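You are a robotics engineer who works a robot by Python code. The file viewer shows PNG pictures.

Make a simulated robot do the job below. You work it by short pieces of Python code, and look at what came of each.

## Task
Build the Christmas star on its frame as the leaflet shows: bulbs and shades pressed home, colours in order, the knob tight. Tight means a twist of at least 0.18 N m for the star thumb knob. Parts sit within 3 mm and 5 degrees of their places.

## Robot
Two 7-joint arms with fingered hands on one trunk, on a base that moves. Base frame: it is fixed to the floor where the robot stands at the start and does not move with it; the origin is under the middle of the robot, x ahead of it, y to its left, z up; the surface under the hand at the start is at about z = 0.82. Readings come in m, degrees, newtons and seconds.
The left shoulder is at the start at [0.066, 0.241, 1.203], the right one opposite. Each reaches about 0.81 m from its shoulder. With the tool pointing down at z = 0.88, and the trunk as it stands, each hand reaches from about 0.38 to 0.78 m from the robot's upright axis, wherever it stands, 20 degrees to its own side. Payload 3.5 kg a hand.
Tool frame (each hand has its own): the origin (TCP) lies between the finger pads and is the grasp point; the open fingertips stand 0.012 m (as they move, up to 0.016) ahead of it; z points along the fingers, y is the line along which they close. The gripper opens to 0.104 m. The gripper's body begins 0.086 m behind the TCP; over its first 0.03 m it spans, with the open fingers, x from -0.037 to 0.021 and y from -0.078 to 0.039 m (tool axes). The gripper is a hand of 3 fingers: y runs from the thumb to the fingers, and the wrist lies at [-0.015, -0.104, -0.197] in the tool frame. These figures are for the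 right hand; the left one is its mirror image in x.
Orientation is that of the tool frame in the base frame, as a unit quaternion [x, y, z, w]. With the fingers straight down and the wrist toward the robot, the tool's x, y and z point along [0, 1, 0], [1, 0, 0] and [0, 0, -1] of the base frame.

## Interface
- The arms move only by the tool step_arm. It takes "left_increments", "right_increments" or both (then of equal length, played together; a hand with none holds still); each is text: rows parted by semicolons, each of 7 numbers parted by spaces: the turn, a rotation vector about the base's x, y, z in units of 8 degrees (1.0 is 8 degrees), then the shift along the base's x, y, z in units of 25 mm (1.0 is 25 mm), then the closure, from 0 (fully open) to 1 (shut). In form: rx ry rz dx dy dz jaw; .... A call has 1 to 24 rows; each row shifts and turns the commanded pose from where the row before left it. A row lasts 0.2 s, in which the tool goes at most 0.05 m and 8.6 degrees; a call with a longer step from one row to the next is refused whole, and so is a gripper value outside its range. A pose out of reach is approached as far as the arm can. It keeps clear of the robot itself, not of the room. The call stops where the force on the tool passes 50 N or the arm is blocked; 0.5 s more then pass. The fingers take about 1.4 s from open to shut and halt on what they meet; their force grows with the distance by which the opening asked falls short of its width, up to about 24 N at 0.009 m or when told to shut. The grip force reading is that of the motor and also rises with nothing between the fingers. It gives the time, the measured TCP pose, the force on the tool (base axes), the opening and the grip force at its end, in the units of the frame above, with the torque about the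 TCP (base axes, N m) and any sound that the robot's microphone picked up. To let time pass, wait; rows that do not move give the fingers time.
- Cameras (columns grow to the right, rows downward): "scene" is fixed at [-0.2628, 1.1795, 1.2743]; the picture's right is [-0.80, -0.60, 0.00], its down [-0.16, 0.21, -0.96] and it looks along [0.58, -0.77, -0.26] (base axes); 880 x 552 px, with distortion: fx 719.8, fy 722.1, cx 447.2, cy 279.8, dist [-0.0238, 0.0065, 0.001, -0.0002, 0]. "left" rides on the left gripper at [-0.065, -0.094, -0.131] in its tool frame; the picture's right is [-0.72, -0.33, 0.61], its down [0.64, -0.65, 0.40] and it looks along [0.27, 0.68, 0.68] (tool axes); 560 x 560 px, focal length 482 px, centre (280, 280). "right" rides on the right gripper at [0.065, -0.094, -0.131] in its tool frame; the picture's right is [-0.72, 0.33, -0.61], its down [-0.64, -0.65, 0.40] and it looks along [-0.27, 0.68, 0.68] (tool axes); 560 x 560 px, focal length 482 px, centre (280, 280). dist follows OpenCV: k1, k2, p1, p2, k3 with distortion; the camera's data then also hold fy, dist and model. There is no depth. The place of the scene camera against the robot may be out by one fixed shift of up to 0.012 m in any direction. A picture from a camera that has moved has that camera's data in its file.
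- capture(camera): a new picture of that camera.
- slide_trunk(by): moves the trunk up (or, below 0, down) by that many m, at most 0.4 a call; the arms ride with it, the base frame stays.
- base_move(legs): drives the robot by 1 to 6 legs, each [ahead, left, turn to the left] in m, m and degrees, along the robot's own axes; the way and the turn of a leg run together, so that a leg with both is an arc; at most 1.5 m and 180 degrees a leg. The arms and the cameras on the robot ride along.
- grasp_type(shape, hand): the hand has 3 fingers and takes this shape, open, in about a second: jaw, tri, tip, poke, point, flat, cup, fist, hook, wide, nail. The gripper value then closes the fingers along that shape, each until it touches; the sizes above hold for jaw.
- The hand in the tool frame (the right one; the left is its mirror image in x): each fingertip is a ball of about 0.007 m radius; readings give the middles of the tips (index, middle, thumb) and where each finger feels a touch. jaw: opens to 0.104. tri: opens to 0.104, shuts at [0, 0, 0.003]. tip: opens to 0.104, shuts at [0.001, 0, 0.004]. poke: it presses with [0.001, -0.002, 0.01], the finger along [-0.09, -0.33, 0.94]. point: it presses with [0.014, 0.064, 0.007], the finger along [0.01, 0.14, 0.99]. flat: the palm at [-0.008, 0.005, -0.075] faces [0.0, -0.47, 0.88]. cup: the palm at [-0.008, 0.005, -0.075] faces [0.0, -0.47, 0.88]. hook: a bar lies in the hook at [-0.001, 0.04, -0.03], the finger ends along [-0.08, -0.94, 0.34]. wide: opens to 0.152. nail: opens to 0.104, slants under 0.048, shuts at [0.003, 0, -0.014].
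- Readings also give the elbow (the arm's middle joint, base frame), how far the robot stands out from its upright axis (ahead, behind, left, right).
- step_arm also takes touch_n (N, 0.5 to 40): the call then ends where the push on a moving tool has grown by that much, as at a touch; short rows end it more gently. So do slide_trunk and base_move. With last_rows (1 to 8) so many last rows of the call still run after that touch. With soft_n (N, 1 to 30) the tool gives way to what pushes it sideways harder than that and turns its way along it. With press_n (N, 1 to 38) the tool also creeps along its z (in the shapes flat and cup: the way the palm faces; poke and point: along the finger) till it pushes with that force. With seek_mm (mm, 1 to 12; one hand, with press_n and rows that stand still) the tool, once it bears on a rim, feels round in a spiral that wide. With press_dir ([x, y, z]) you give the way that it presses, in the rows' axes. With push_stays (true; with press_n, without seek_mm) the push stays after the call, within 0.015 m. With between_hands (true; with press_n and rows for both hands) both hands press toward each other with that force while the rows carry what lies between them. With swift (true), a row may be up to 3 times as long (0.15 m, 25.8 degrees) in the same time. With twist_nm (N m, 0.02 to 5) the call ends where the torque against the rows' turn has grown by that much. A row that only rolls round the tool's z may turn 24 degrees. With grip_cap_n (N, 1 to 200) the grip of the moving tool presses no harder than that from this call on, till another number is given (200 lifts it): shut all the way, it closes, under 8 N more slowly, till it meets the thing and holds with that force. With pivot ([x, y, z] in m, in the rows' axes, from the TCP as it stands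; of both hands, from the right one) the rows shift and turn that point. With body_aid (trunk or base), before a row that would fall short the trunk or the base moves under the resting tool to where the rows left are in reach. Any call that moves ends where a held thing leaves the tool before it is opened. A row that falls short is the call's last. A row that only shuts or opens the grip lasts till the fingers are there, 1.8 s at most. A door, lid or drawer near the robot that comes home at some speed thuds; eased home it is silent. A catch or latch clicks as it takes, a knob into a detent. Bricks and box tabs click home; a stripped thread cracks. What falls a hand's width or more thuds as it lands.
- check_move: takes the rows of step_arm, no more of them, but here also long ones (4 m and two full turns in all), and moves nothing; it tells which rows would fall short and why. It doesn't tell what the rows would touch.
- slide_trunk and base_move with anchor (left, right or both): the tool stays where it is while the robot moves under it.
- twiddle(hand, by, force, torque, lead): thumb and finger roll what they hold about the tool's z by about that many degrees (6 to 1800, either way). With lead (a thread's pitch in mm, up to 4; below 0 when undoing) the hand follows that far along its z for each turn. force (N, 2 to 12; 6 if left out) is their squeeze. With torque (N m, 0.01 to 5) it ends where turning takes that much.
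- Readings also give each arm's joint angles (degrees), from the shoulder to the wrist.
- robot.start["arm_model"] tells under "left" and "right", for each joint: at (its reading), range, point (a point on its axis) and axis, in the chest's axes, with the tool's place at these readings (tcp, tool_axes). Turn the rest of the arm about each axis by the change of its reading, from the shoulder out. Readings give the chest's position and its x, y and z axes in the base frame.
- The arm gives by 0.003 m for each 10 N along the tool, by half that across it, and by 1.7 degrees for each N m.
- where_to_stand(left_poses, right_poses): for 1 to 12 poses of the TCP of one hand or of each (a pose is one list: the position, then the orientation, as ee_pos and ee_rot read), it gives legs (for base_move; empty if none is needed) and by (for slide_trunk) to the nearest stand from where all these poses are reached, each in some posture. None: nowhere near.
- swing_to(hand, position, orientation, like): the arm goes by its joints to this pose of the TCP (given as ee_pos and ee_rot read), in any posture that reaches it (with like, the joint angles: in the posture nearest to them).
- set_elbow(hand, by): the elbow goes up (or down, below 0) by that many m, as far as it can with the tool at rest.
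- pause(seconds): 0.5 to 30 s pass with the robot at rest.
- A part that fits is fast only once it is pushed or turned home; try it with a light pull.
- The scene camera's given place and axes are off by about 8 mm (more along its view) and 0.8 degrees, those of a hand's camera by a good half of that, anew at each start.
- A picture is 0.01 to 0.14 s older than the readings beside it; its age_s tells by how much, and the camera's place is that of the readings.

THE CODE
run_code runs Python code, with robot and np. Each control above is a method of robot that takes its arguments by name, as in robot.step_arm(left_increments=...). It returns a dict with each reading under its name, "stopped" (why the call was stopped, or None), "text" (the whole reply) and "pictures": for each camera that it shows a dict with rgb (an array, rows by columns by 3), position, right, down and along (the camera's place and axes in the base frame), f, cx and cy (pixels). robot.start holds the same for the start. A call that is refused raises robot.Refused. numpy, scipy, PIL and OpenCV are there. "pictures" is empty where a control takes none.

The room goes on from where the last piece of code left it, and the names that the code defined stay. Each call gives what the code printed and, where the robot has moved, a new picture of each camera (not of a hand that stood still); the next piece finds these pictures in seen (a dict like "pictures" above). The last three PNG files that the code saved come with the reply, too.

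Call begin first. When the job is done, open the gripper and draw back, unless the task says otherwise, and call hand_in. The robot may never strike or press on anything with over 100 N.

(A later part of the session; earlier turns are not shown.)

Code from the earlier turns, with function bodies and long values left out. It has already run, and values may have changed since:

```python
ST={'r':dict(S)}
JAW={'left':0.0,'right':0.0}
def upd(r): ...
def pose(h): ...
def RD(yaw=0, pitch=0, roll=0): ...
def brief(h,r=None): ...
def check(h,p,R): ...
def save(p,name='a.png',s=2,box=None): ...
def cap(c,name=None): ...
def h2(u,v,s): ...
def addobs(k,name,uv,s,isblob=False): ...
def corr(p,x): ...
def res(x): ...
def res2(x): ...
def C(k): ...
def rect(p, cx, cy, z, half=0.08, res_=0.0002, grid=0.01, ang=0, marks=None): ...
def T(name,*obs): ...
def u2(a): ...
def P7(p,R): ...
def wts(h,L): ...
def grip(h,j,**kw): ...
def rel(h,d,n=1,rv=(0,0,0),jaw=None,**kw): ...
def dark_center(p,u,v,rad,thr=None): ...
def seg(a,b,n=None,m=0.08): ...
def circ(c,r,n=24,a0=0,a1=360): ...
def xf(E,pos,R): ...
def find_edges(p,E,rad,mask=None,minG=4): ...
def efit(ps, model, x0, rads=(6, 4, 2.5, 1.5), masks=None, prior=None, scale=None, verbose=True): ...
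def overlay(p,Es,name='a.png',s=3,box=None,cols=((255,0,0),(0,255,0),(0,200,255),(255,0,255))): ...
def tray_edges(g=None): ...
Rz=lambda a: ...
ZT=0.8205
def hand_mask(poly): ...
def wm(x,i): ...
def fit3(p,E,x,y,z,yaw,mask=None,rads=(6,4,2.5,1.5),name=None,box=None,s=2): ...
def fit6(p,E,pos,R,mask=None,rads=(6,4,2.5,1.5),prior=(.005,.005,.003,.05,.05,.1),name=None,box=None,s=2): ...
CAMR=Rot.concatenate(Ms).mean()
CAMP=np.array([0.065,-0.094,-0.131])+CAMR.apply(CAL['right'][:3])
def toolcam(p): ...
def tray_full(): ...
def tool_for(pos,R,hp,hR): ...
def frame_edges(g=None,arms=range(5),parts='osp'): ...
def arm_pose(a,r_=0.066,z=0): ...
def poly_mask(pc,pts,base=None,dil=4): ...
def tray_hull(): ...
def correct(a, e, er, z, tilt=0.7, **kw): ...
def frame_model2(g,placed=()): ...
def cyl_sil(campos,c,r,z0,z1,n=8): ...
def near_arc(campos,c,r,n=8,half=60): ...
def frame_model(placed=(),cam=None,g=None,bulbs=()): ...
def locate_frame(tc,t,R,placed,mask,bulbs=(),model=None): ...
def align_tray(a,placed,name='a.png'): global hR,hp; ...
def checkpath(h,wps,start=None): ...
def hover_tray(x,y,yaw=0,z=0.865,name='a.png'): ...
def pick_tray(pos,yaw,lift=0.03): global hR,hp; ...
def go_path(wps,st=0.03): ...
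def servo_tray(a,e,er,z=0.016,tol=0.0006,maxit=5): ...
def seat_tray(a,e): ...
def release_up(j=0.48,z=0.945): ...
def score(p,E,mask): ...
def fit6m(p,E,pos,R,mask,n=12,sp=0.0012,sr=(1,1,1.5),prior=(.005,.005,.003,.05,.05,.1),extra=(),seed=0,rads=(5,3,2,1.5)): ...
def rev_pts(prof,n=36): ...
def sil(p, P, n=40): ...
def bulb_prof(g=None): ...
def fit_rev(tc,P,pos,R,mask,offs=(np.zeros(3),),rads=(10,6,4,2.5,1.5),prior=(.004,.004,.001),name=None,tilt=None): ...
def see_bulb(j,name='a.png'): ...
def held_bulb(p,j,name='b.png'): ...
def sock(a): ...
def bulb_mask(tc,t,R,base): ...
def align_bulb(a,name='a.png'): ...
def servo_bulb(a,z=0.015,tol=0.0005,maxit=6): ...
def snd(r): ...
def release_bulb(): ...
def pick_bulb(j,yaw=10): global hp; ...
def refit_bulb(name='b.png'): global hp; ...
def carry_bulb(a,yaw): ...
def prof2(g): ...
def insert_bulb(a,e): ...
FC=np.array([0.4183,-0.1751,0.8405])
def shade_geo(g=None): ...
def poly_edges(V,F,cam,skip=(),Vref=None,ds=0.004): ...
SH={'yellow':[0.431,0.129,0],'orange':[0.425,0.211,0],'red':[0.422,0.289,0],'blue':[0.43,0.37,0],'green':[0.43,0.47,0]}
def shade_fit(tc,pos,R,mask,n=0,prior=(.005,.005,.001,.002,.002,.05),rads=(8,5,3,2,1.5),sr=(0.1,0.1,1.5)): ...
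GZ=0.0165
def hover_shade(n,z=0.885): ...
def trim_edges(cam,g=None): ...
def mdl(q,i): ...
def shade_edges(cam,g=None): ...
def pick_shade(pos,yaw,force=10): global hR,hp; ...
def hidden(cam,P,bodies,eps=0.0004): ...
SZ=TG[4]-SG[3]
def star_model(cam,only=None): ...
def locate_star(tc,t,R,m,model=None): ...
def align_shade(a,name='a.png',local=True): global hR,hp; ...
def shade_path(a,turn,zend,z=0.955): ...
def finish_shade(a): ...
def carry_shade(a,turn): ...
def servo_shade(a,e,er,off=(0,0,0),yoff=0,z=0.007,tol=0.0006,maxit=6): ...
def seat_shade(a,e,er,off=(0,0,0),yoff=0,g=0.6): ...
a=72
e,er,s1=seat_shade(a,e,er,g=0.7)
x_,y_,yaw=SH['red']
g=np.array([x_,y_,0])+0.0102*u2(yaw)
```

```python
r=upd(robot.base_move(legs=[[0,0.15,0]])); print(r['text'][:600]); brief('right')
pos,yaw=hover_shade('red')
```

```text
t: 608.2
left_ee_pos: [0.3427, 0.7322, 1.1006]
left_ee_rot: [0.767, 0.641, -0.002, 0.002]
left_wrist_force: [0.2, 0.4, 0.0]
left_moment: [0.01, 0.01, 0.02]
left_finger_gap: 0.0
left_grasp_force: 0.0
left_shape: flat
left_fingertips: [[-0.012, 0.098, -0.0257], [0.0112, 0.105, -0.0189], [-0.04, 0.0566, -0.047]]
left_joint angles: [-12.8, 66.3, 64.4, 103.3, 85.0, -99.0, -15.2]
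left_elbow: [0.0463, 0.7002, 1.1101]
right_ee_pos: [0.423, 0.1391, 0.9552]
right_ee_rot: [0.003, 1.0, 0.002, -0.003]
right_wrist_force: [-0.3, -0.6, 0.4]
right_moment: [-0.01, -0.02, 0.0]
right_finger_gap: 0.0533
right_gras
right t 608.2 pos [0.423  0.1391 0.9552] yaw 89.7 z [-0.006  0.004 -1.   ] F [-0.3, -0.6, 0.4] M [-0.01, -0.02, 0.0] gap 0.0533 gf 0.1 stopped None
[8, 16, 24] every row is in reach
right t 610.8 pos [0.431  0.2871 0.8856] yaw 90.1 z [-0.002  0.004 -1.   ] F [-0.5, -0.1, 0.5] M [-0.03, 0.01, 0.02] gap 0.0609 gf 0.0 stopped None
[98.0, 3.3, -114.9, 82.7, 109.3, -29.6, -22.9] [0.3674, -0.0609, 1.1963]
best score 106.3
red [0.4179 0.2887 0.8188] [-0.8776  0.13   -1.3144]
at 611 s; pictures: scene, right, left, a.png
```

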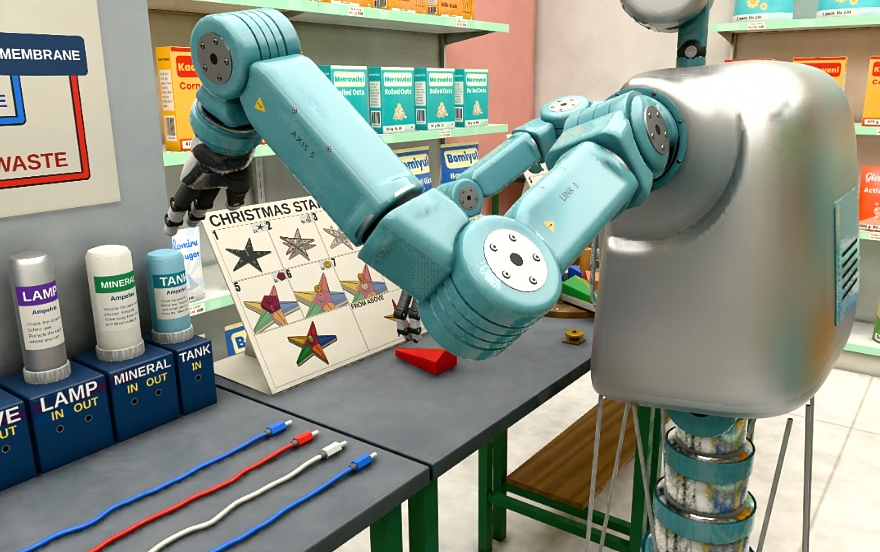

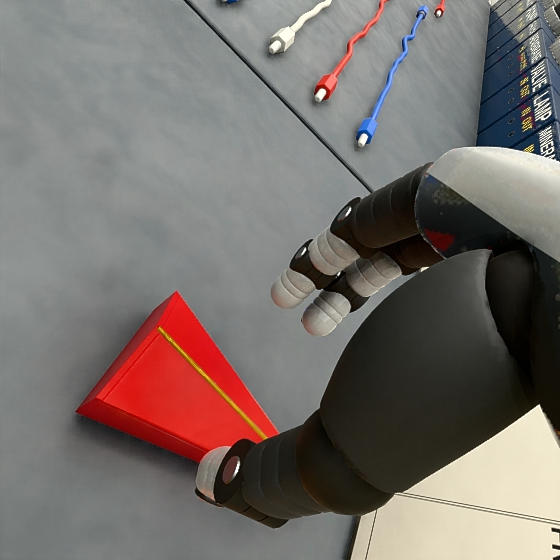

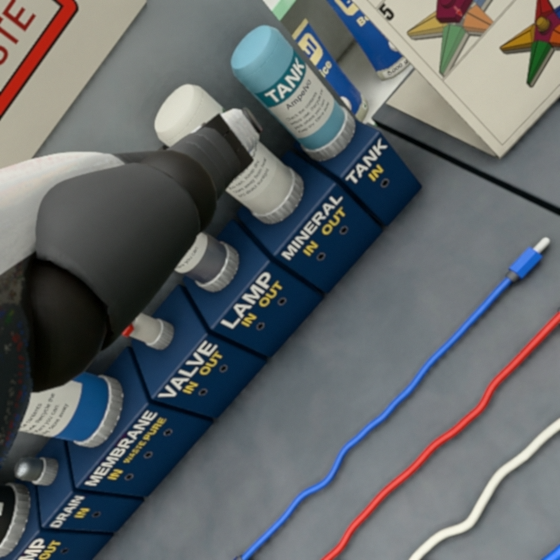

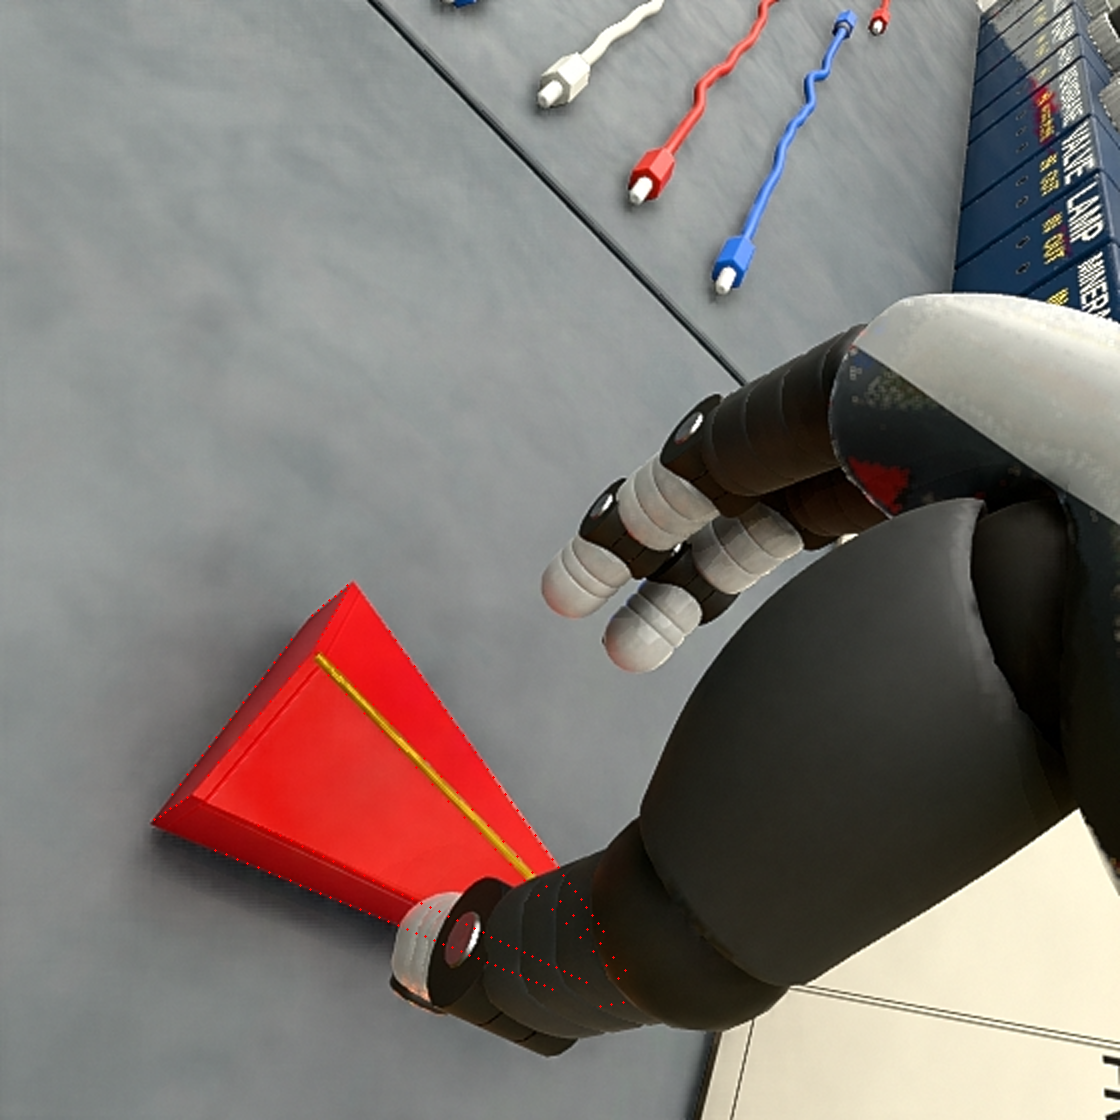

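```python
ok=pick_shade(pos,yaw)
```

```text
right t 614.6 pos [0.4262 0.2863 0.8372] yaw 88.6 z [ 0.002 -0.    -1.   ] F [-0.2, 0.1, 0.5] M [0.0, 0.0, -0.01] gap 0.0609 gf 0.0 stopped None
right t 618.4 pos [0.4278 0.2881 0.8774] yaw 88.7 z [ 0.004 -0.    -1.   ] F [0.1, 0.1, -0.7] M [-0.01, 0.01, -0.02] gap 0.0351 gf 10.0 stopped None
[[0.0076, 0.0207, 0.004], [-0.0096, 0.017, 0.0043], [-0.0001, -0.0222, 0.0034]]
best score 85.0
in hand [ 0.0088 -0.0015  0.017 ] [-0.9364  0.1177  2.1881]
at 618 s; pictures: scene, right, b.png
```

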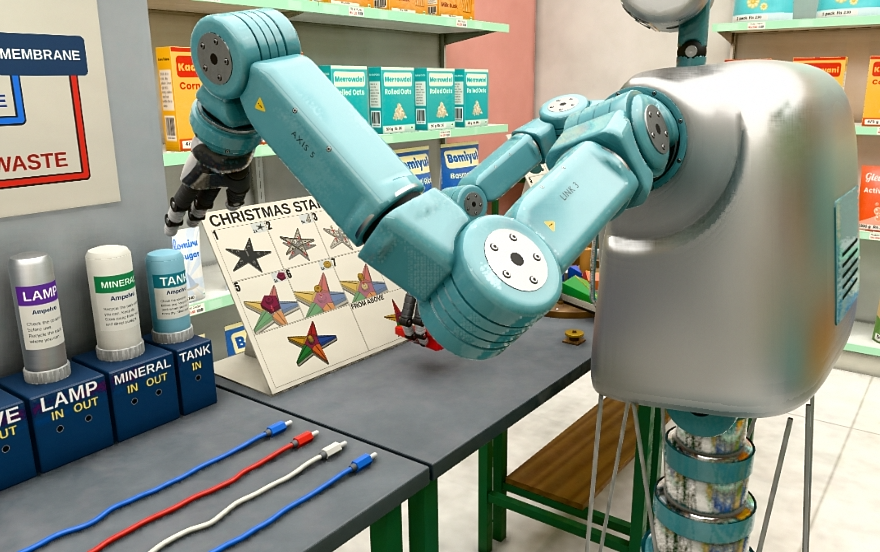

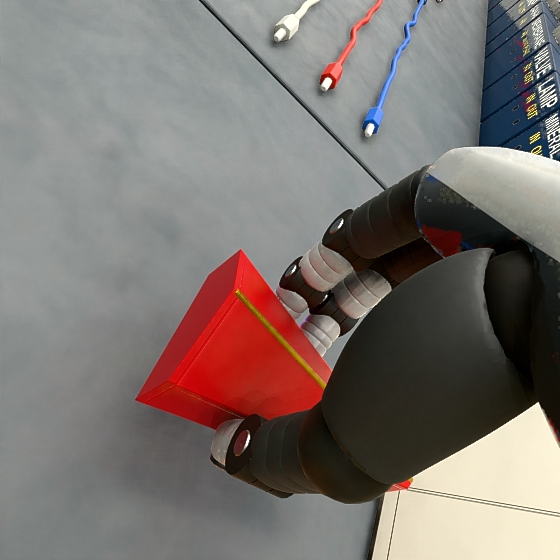

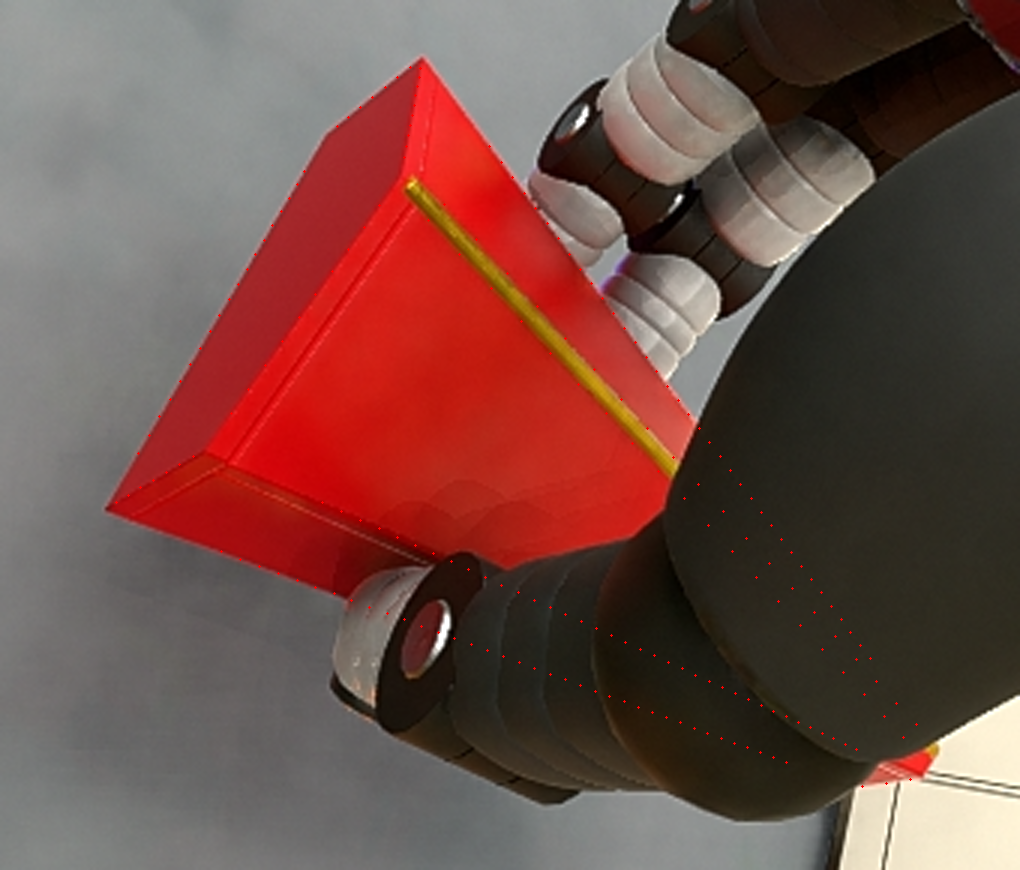

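```python
a=0; e,er=carry_shade(a,0)
```

```text
right t 622.1 pos [ 0.4192 -0.0202  0.949 ] yaw 90.2 z [-0.004  0.002 -1.   ] F [0.5, -0.7, 0.0] M [-0.04, -0.01, -0.01] gap 0.0356 gf 9.8 stopped None
[103.9, 58.6, -110.6, 109.6, 119.2, -49.4, -54.8] [0.2463, -0.3112, 1.2191]
[8, 16, 24] every row is in reach
right t 625.0 pos [ 0.4931 -0.1738  0.8991] yaw 87.8 z [ 0.002  0.016 -1.   ] F [0.6, -0.3, -0.9] M [-0.02, -0.02, 0.01] gap 0.0357 gf 10.1 stopped None
[93.9, 58.9, -107.6, 72.8, 135.2, -64.9, -90.9] [0.2428, -0.3139, 1.1902]
best score 83.9
star score 206 frame [ 0.4193 -0.1748  0.8407] tray [-0.01 -0.13  0.  ] 0.01
  shade off (radial, side, up) mm [-0.36 -0.66 30.83] deg [ 0.26 -2.32 -0.49]
at 625 s; pictures: scene, right, a.png
```

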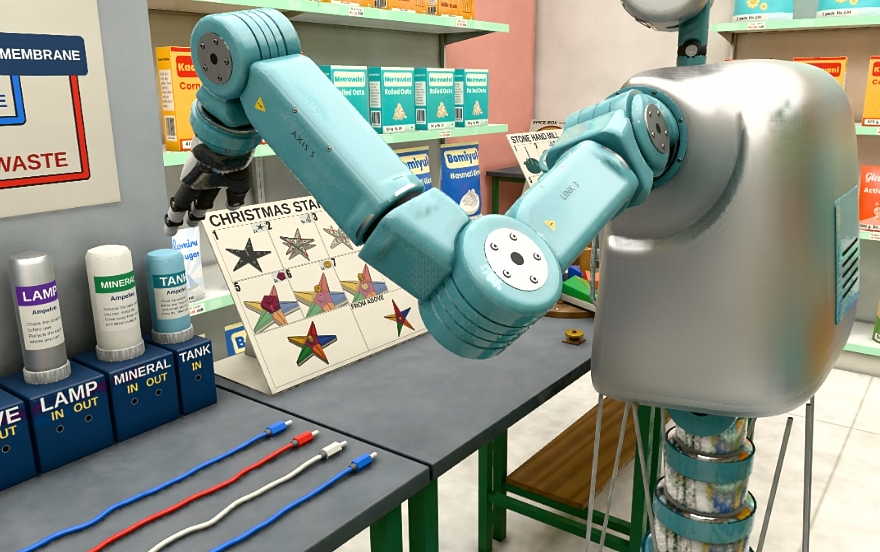

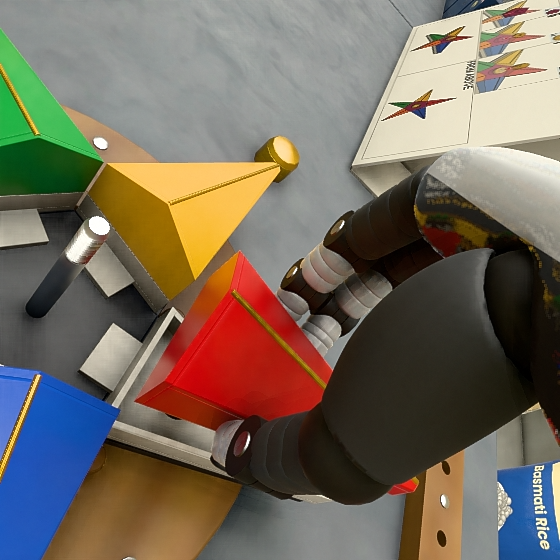

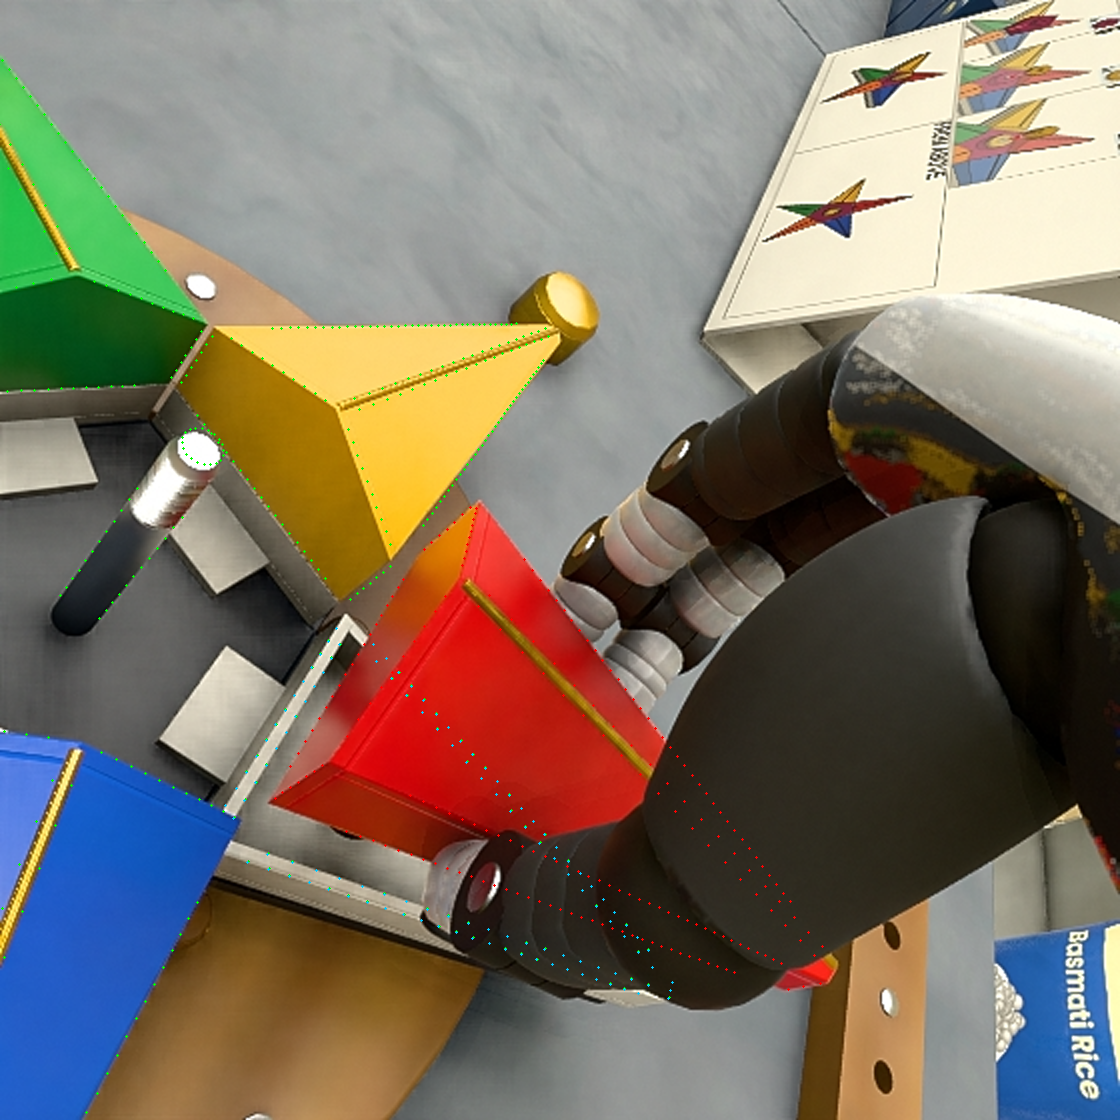

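```python
r=correct(a,e*[0.7,0.7,1],er*0.8,0.020,tilt=0.8,touch_n=2.0); print(r['stopped']); e,er=align_shade(a)
e,er=servo_shade(a,e,er,tol=0.0008,maxit=2)
```

```text
None
best score 79.7
star score 198 frame [ 0.4198 -0.1741  0.8404] tray [ 0.02 -0.01  0.  ] 0.07
  shade off (radial, side, up) mm [ 0.59 -1.61 20.13] deg [0.02 1.41 0.29]
best score 84.3
star score 194 frame [ 0.4181 -0.174   0.8407] tray [ 0.02 -0.11  0.  ] 0.05
  shade off (radial, side, up) mm [ 0.76 -0.14 27.78] deg [ 0.36  0.58 -0.88]
best score 79.4
star score 172 frame [ 0.4188 -0.1733  0.8393] tray [ 0.02 -0.16  0.  ] 0.48
  shade off (radial, side, up) mm [ 0.75 -0.4   9.8 ] deg [-0.48  0.72  0.16]
at 630 s; pictures: scene, right, a.png
```

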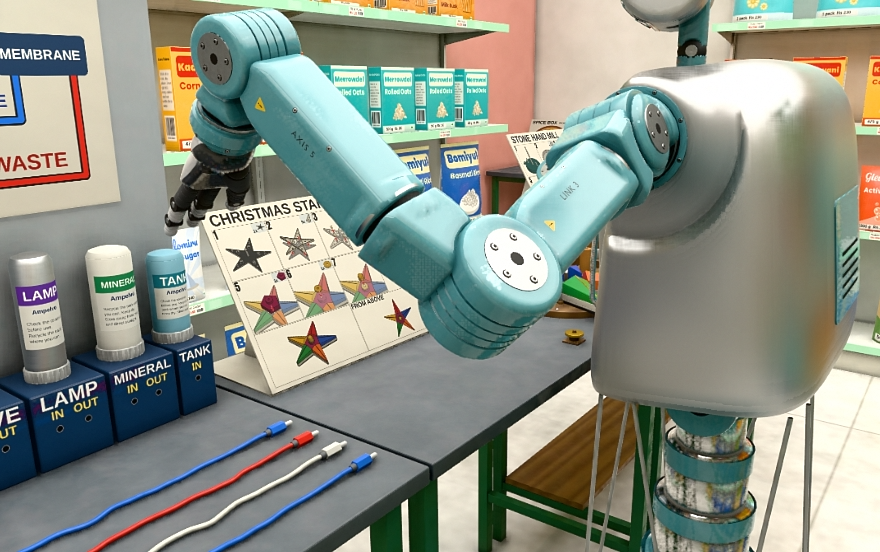

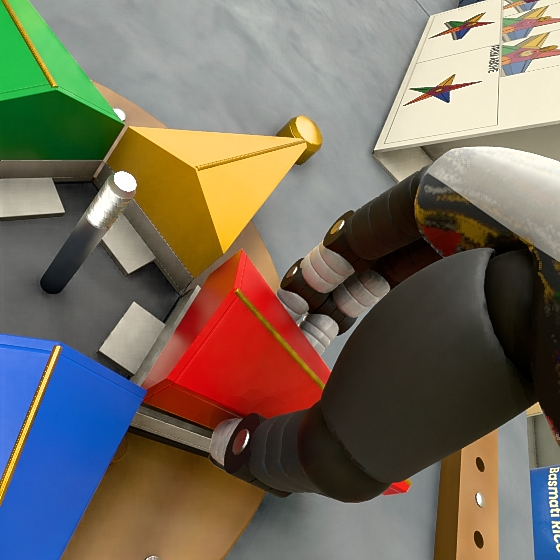

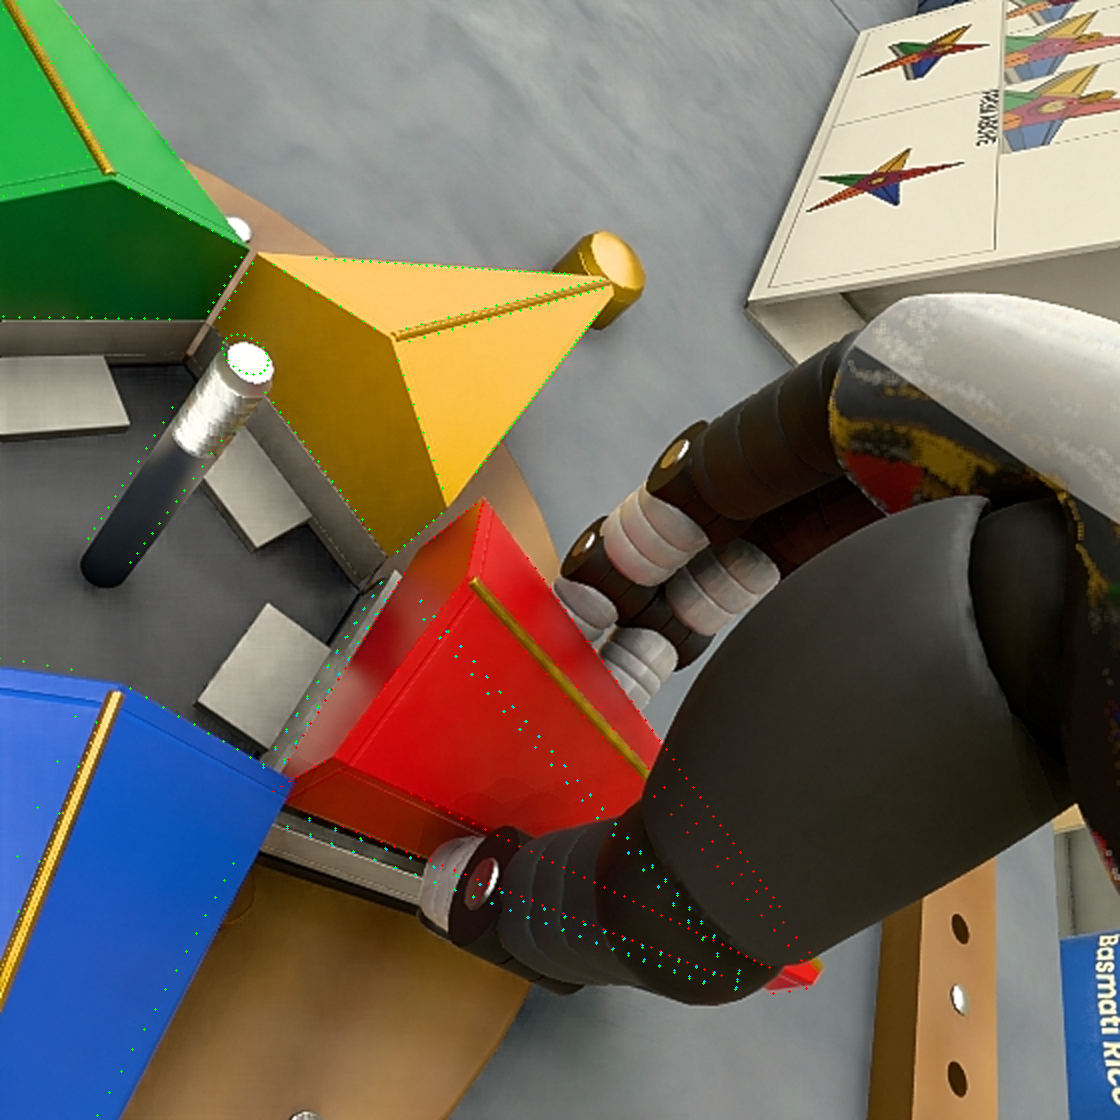

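```python
e,er,s1=seat_shade(a,e,er,g=0.7)
```

```text
right t 632.7 pos [ 0.4961 -0.1723  0.8681] yaw 88.3 z [ 0.01   0.016 -1.   ] F [0.0, 0.2, 0.9] M [-0.02, 0.0, -0.01] gap 0.0347 gf 10.2 stopped stopped in row 10 (right hand): the force on the tool changed by as much as was asked; the commanded pose now lies on the row's line, as far along as the tool got
['heard: snap']
best score 78.4
star score 171 frame [ 0.4191 -0.1741  0.8407] tray [ 0.11 -0.    0.  ] -0.0
  shade off (radial, side, up) mm [ 1.89  1.58 -0.12] deg [-0.31  0.11  0.37]
[-0.15, -0.42, 1.11]
at 633 s; pictures: scene, right, a.png, b.png
```

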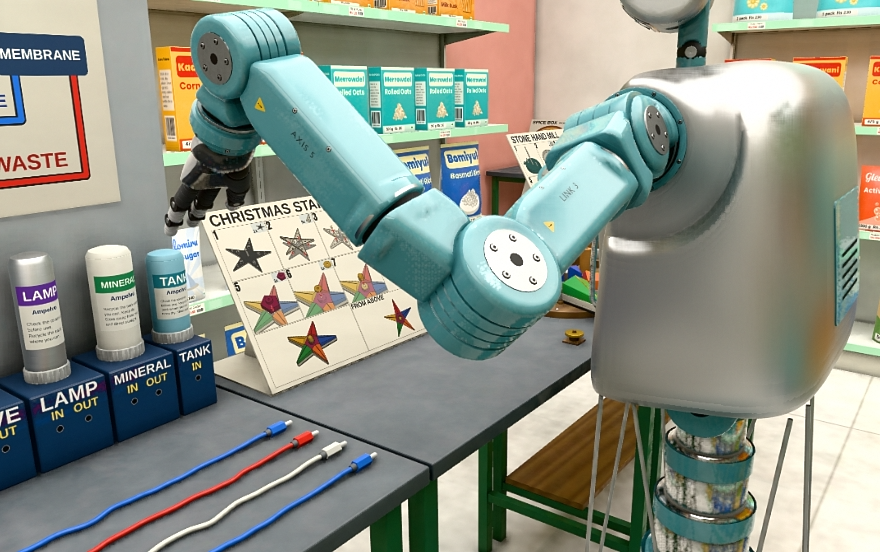

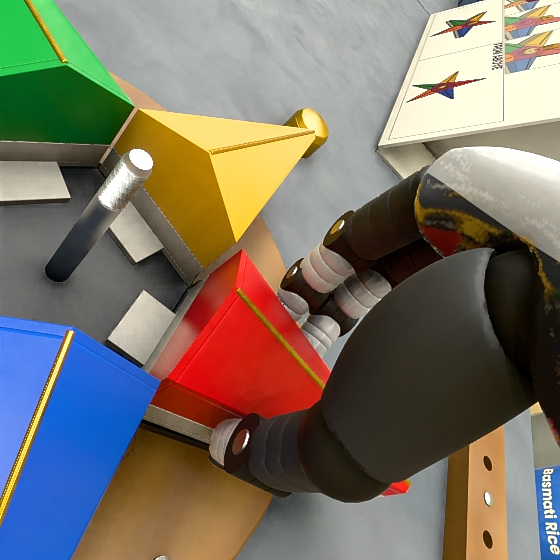

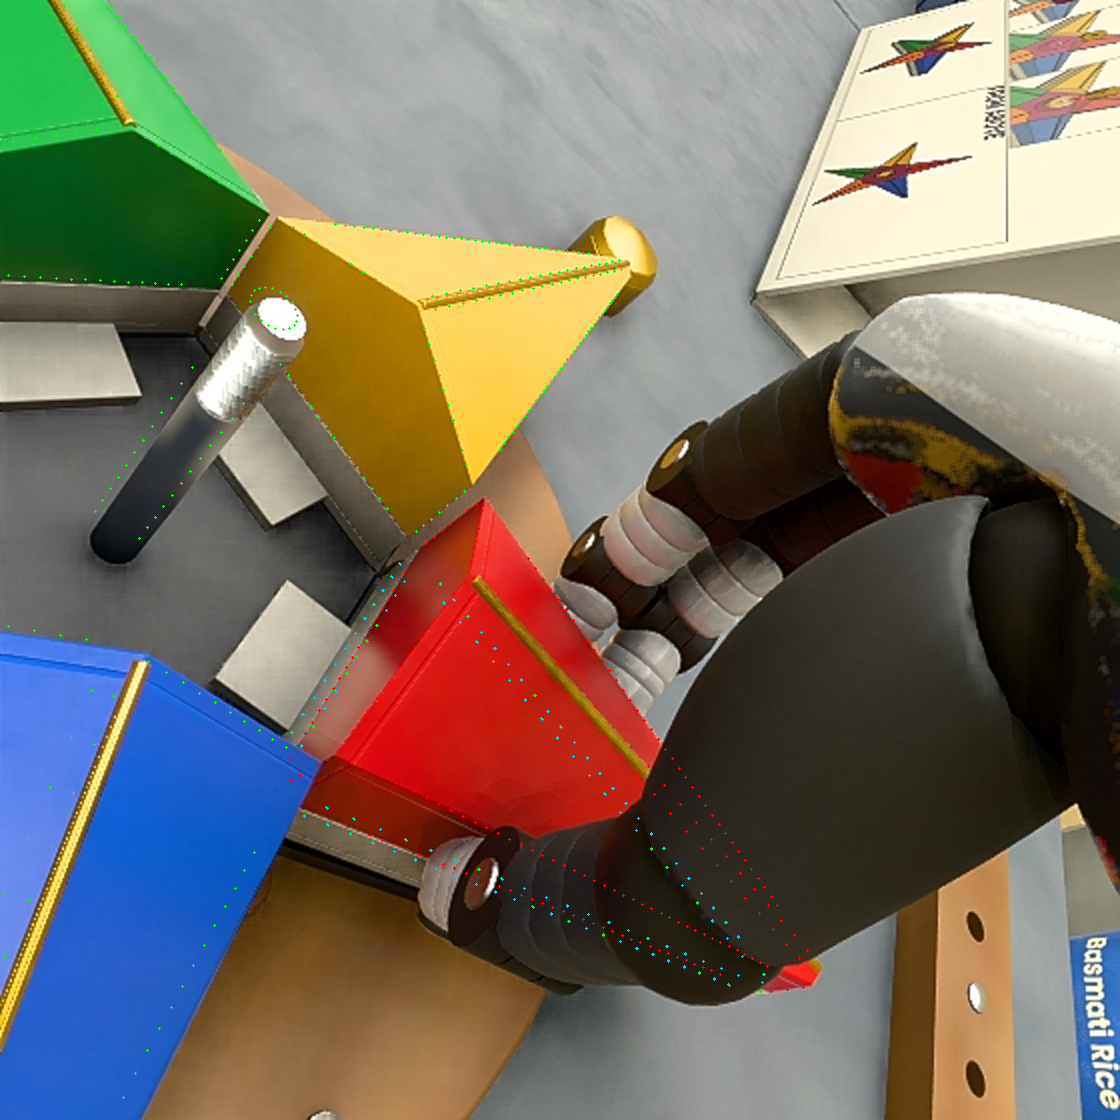

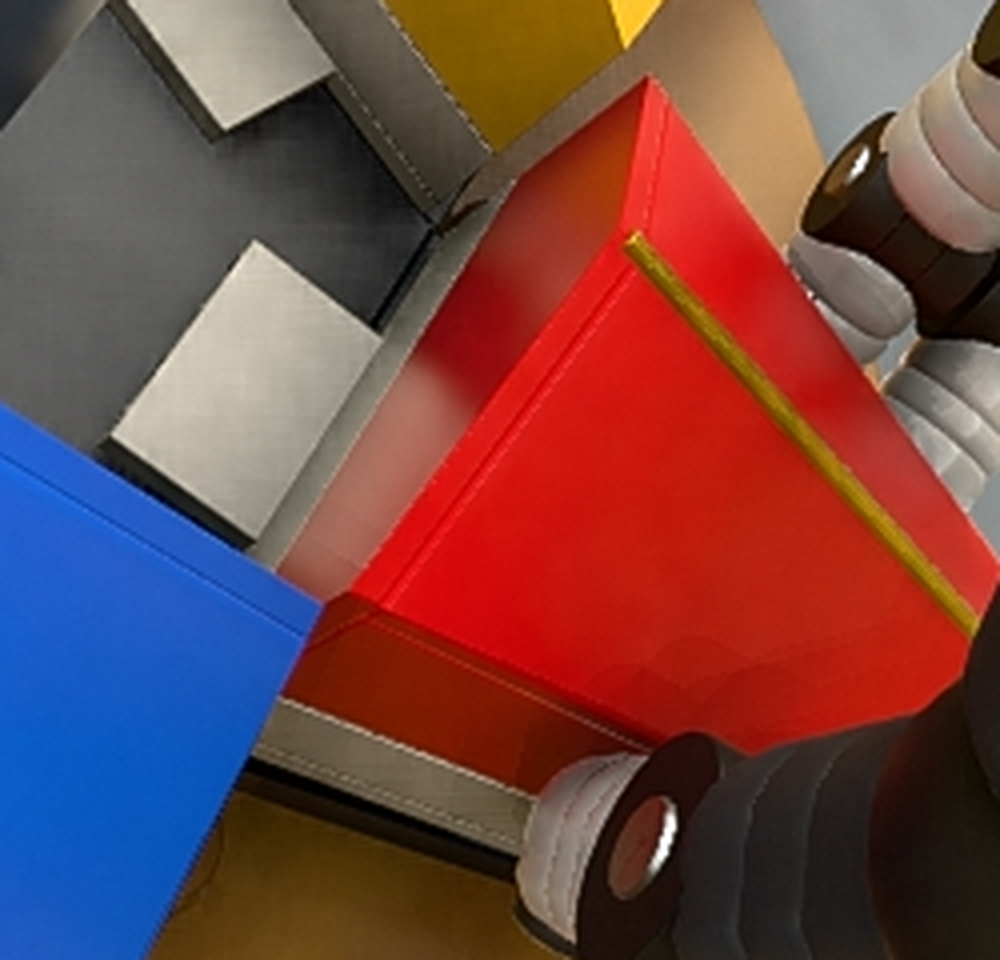

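```python
finish_shade(a)
t,R=pose('right'); go_path([([0.45,-0.10,0.99],RD(80))])
r=upd(robot.base_move(legs=[[0,-0.165,0]])); brief('right'); print([l for l in r['text'].split('\n') if 'base' in l or 'chest' in l])
upd(robot.grasp_type(shape='flat',hand='right')); JAW['right']=0
wp=[([0.39,-0.22,1.0],RD(45,-20))]; print(checkpath('right',wp)); go_path(wp)
upd(robot.pause(seconds=0.5)); p=cap('right','o1'); save(p,'a.png',2)
```

```text
right t 635.3 pos [ 0.4938 -0.1709  0.8657] yaw 88.3 z [ 0.01   0.016 -1.   ] F [0.3, -0.2, 1.0] M [0.01, 0.03, -0.01] gap 0.0365 gf 10.1 stopped stopped in row 8 (right hand): the force on the tool changed by as much as was asked; the commanded pose now lies on the row's line, as far along as the tool got
[]
[]
[]
right t 640.3 pos [ 0.4479 -0.1029  0.9939] yaw 80.1 z [ 0.004 -0.004 -1.   ] F [0.5, 0.5, 0.8] M [0.0, 0.04, -0.02] gap 0.0525 gf 0.0 stopped None
[108.7, 67.9, -107.6, 103.1, 122.7, -58.6, -56.6] [0.1963, -0.3364, 1.2257]
right t 642.0 pos [ 0.4494 -0.2627  0.9935] yaw 80.5 z [ 0.002 -0.002 -1.   ] F [0.7, 0.1, -0.2] M [0.02, 0.05, -0.04] gap 0.0525 gf 0.1 stopped None
['chest position: [0.0447, 0.0095, 1.21]', 'chest axes: [[0.9923, -0.0009, -0.124], [0.001, 1.0, 0.0006], [0.124, -0.0007, 0.9923]]']
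[24] every row is in reach
right t 644.6 pos [ 0.3904 -0.22    0.9983] yaw 44.8 z [-0.239 -0.246 -0.939] F [-0.3, 0.3, 0.6] M [-0.01, 0.01, 0.01] gap 0.0957 gf 0.0 stopped None
[121.2, 60.9, -115.8, 126.1, 91.0, -63.7, 18.9] [0.2243, -0.4792, 1.2653]
at 645 s; pictures: scene, right, left, a.png
```

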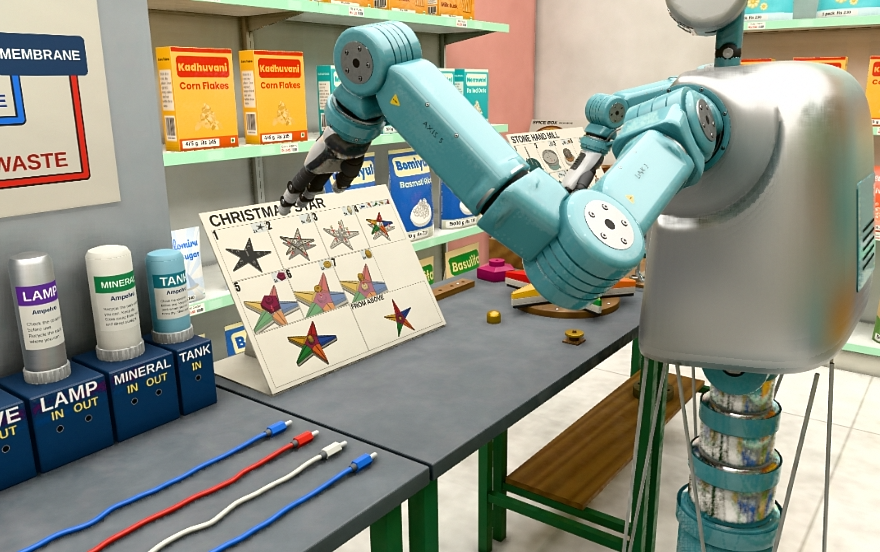

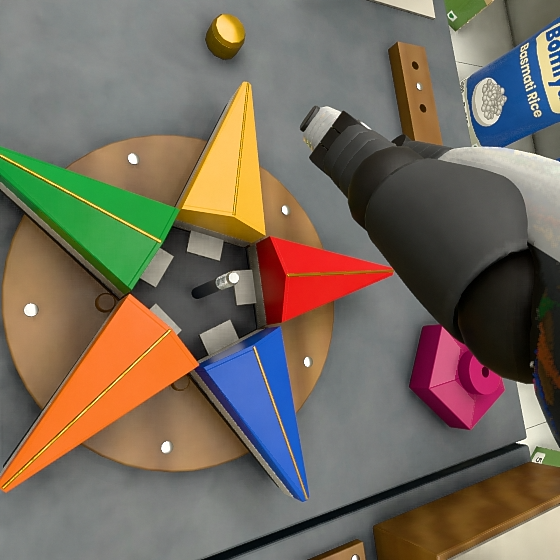

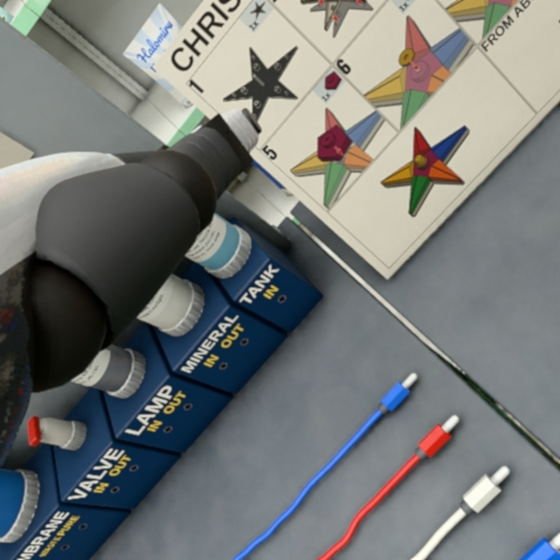

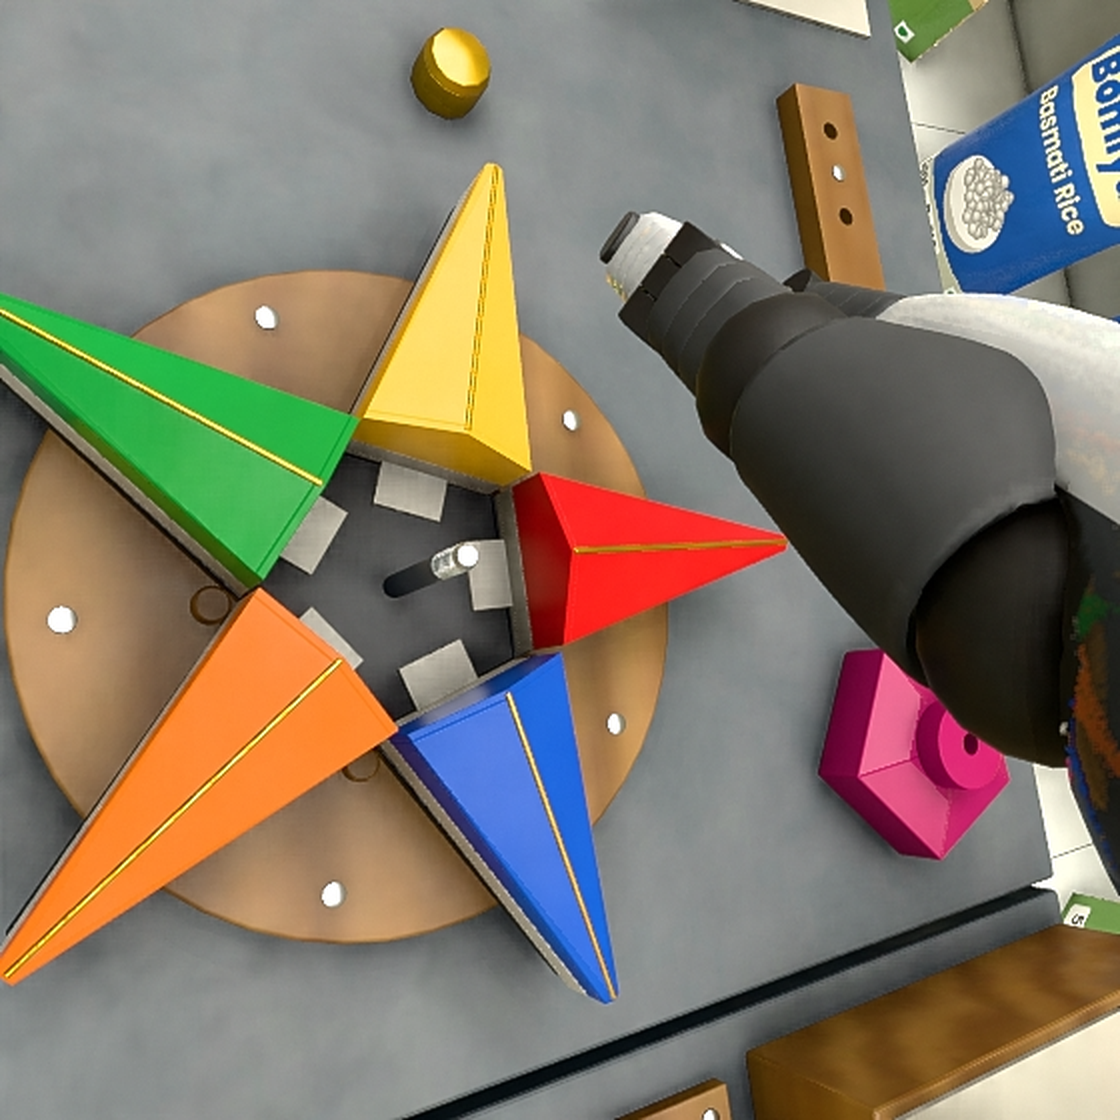

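```python
print(CAMP,CAMR.as_matrix().T,SZ,GZ,FC)
def lookpose(target,R,dist,uv=(190,300)):
    d=CAMR.apply([(uv[0]-280)/482,(uv[1]-280)/482,1]); d/=np.linalg.norm(d)
    return np.array(target)-R.apply(CAMP+d*dist),R
HUB=np.array([0.652,-0.266,0.845])
for R_ in (RD(45,-10),RD(90,0),RD(10,-10),RD(140,0),RD(70,15)):
    w=lookpose(HUB,R_,0.2); print(w[0],checkpath('right',[w]))
```

```text
[ 0.063  -0.0931 -0.1274] [[-0.7195  0.327  -0.6127]
 [-0.641  -0.6523  0.4045]
 [-0.2674  0.6837  0.679 ]] 0.01049914445098337 0.0165 [ 0.4183 -0.1751  0.8405]
[ 0.6616 -0.3012  0.8805] [24] right hand would fall short: row 24 (row 24: the arm is stretched; short by 0.006 m and 0.0 degrees; the last pose is in reach with the trunk moved by -0.15 m; with body_aid the robot looks for a place from which the rows are in reach)
[ 0.6837 -0.2899  0.8768] [24] right hand would fall short: row 19, 20, 21, 22, 23, 24 (row 19: the arm is stretched; short by 0.007 m and 1.0 degrees; the last pose is in reach with the trunk moved by -0.25 m; with body_aid the robot looks for a place from which the rows are in reach)
[ 0.6397 -0.3003  0.8805] [24] every row is in reach
[ 0.6907 -0.2571  0.8768] [24] right hand would fall short: row 16, 17, 18, 19, 20, 21, 22, 23, 24 (row 16: the arm is stretched; short by 0.006 m and 2.0 degrees; no clear posture reaches the last pose from here; it does with the base 0.1 m ahead and 0.0 to the left and the trunk moved by -0.3; with body_aid the robot looks for a place from which the rows are in reach)
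[ 0.671  -0.3063  0.8695] [24] right hand would fall short: row 21, 22, 23, 24 (row 21: the arm is stretched; short by 0.004 m and 0.0 degrees; the last pose is in reach with the trunk moved by -0.1 m; with body_aid the robot looks for a place from which the rows are in reach)
at 645 s; pictures: scene
```

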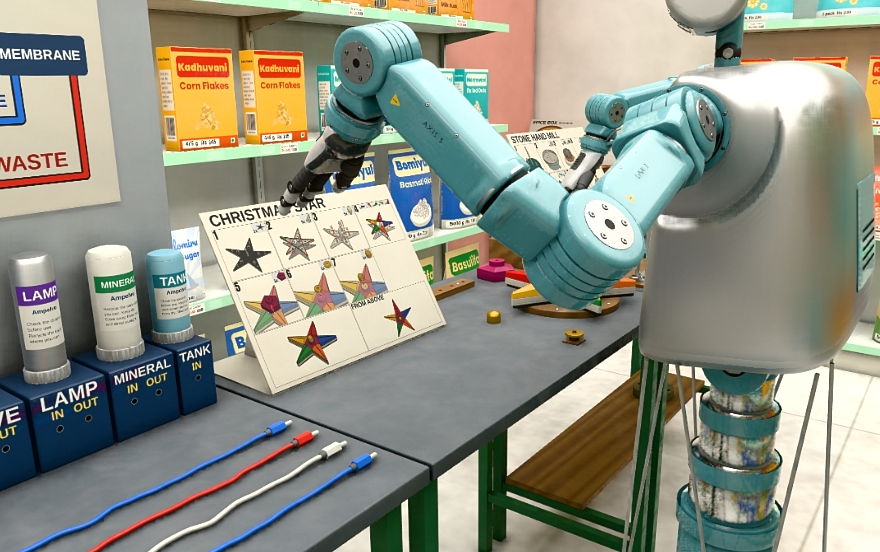

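```python
W=[lookpose(HUB,RD(45,-10),0.28),lookpose(HUB,RD(0,-10),0.28),lookpose(HUB,RD(75,-20),0.26)]
for w in W: print(w[0],checkpath('right',[w]))
ims=[]
for i,w in enumerate(W):
    if 'every row' in checkpath('right',[w]):
        go_path([w]); upd(robot.pause(seconds=0.5)); p=cap('right','h%d'%i); save(p,'abc'[i]+'.png',4,(70,180,310,420))
```

```text
[ 0.628  -0.3171  0.9513] [24] every row is in reach
[ 0.5989 -0.2851  0.9513] [24] every row is in reach
[ 0.6662 -0.2991  0.9399] [24] right hand would fall short: row 22, 23, 24 (row 22: the arm is stretched; short by 0.01 m and 1.0 degrees; the last pose is in reach with the trunk moved by -0.15 m; with body_aid the robot looks for a place from which the rows are in reach)
right t 647.4 pos [ 0.63   -0.3168  0.9495] yaw 44.8 z [-0.128 -0.121 -0.984] F [0.5, 0.0, 0.5] M [-0.02, 0.01, 0.02] gap 0.0957 gf 0.1 stopped None
[96.2, 38.2, -101.2, 48.5, 115.0, -59.7, -41.0] [0.3172, -0.3946, 1.2045]
right t 649.7 pos [ 0.5993 -0.2871  0.9537] yaw 0.1 z [-0.172 -0.003 -0.985] F [0.4, 0.1, -0.3] M [-0.01, 0.02, -0.03] gap 0.0957 gf 0.1 stopped None
[109.2, 45.5, -117.0, 83.3, 81.7, -51.6, 43.1] [0.2908, -0.4294, 1.2427]
at 650 s; pictures: scene, right, a.png, b.png
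```

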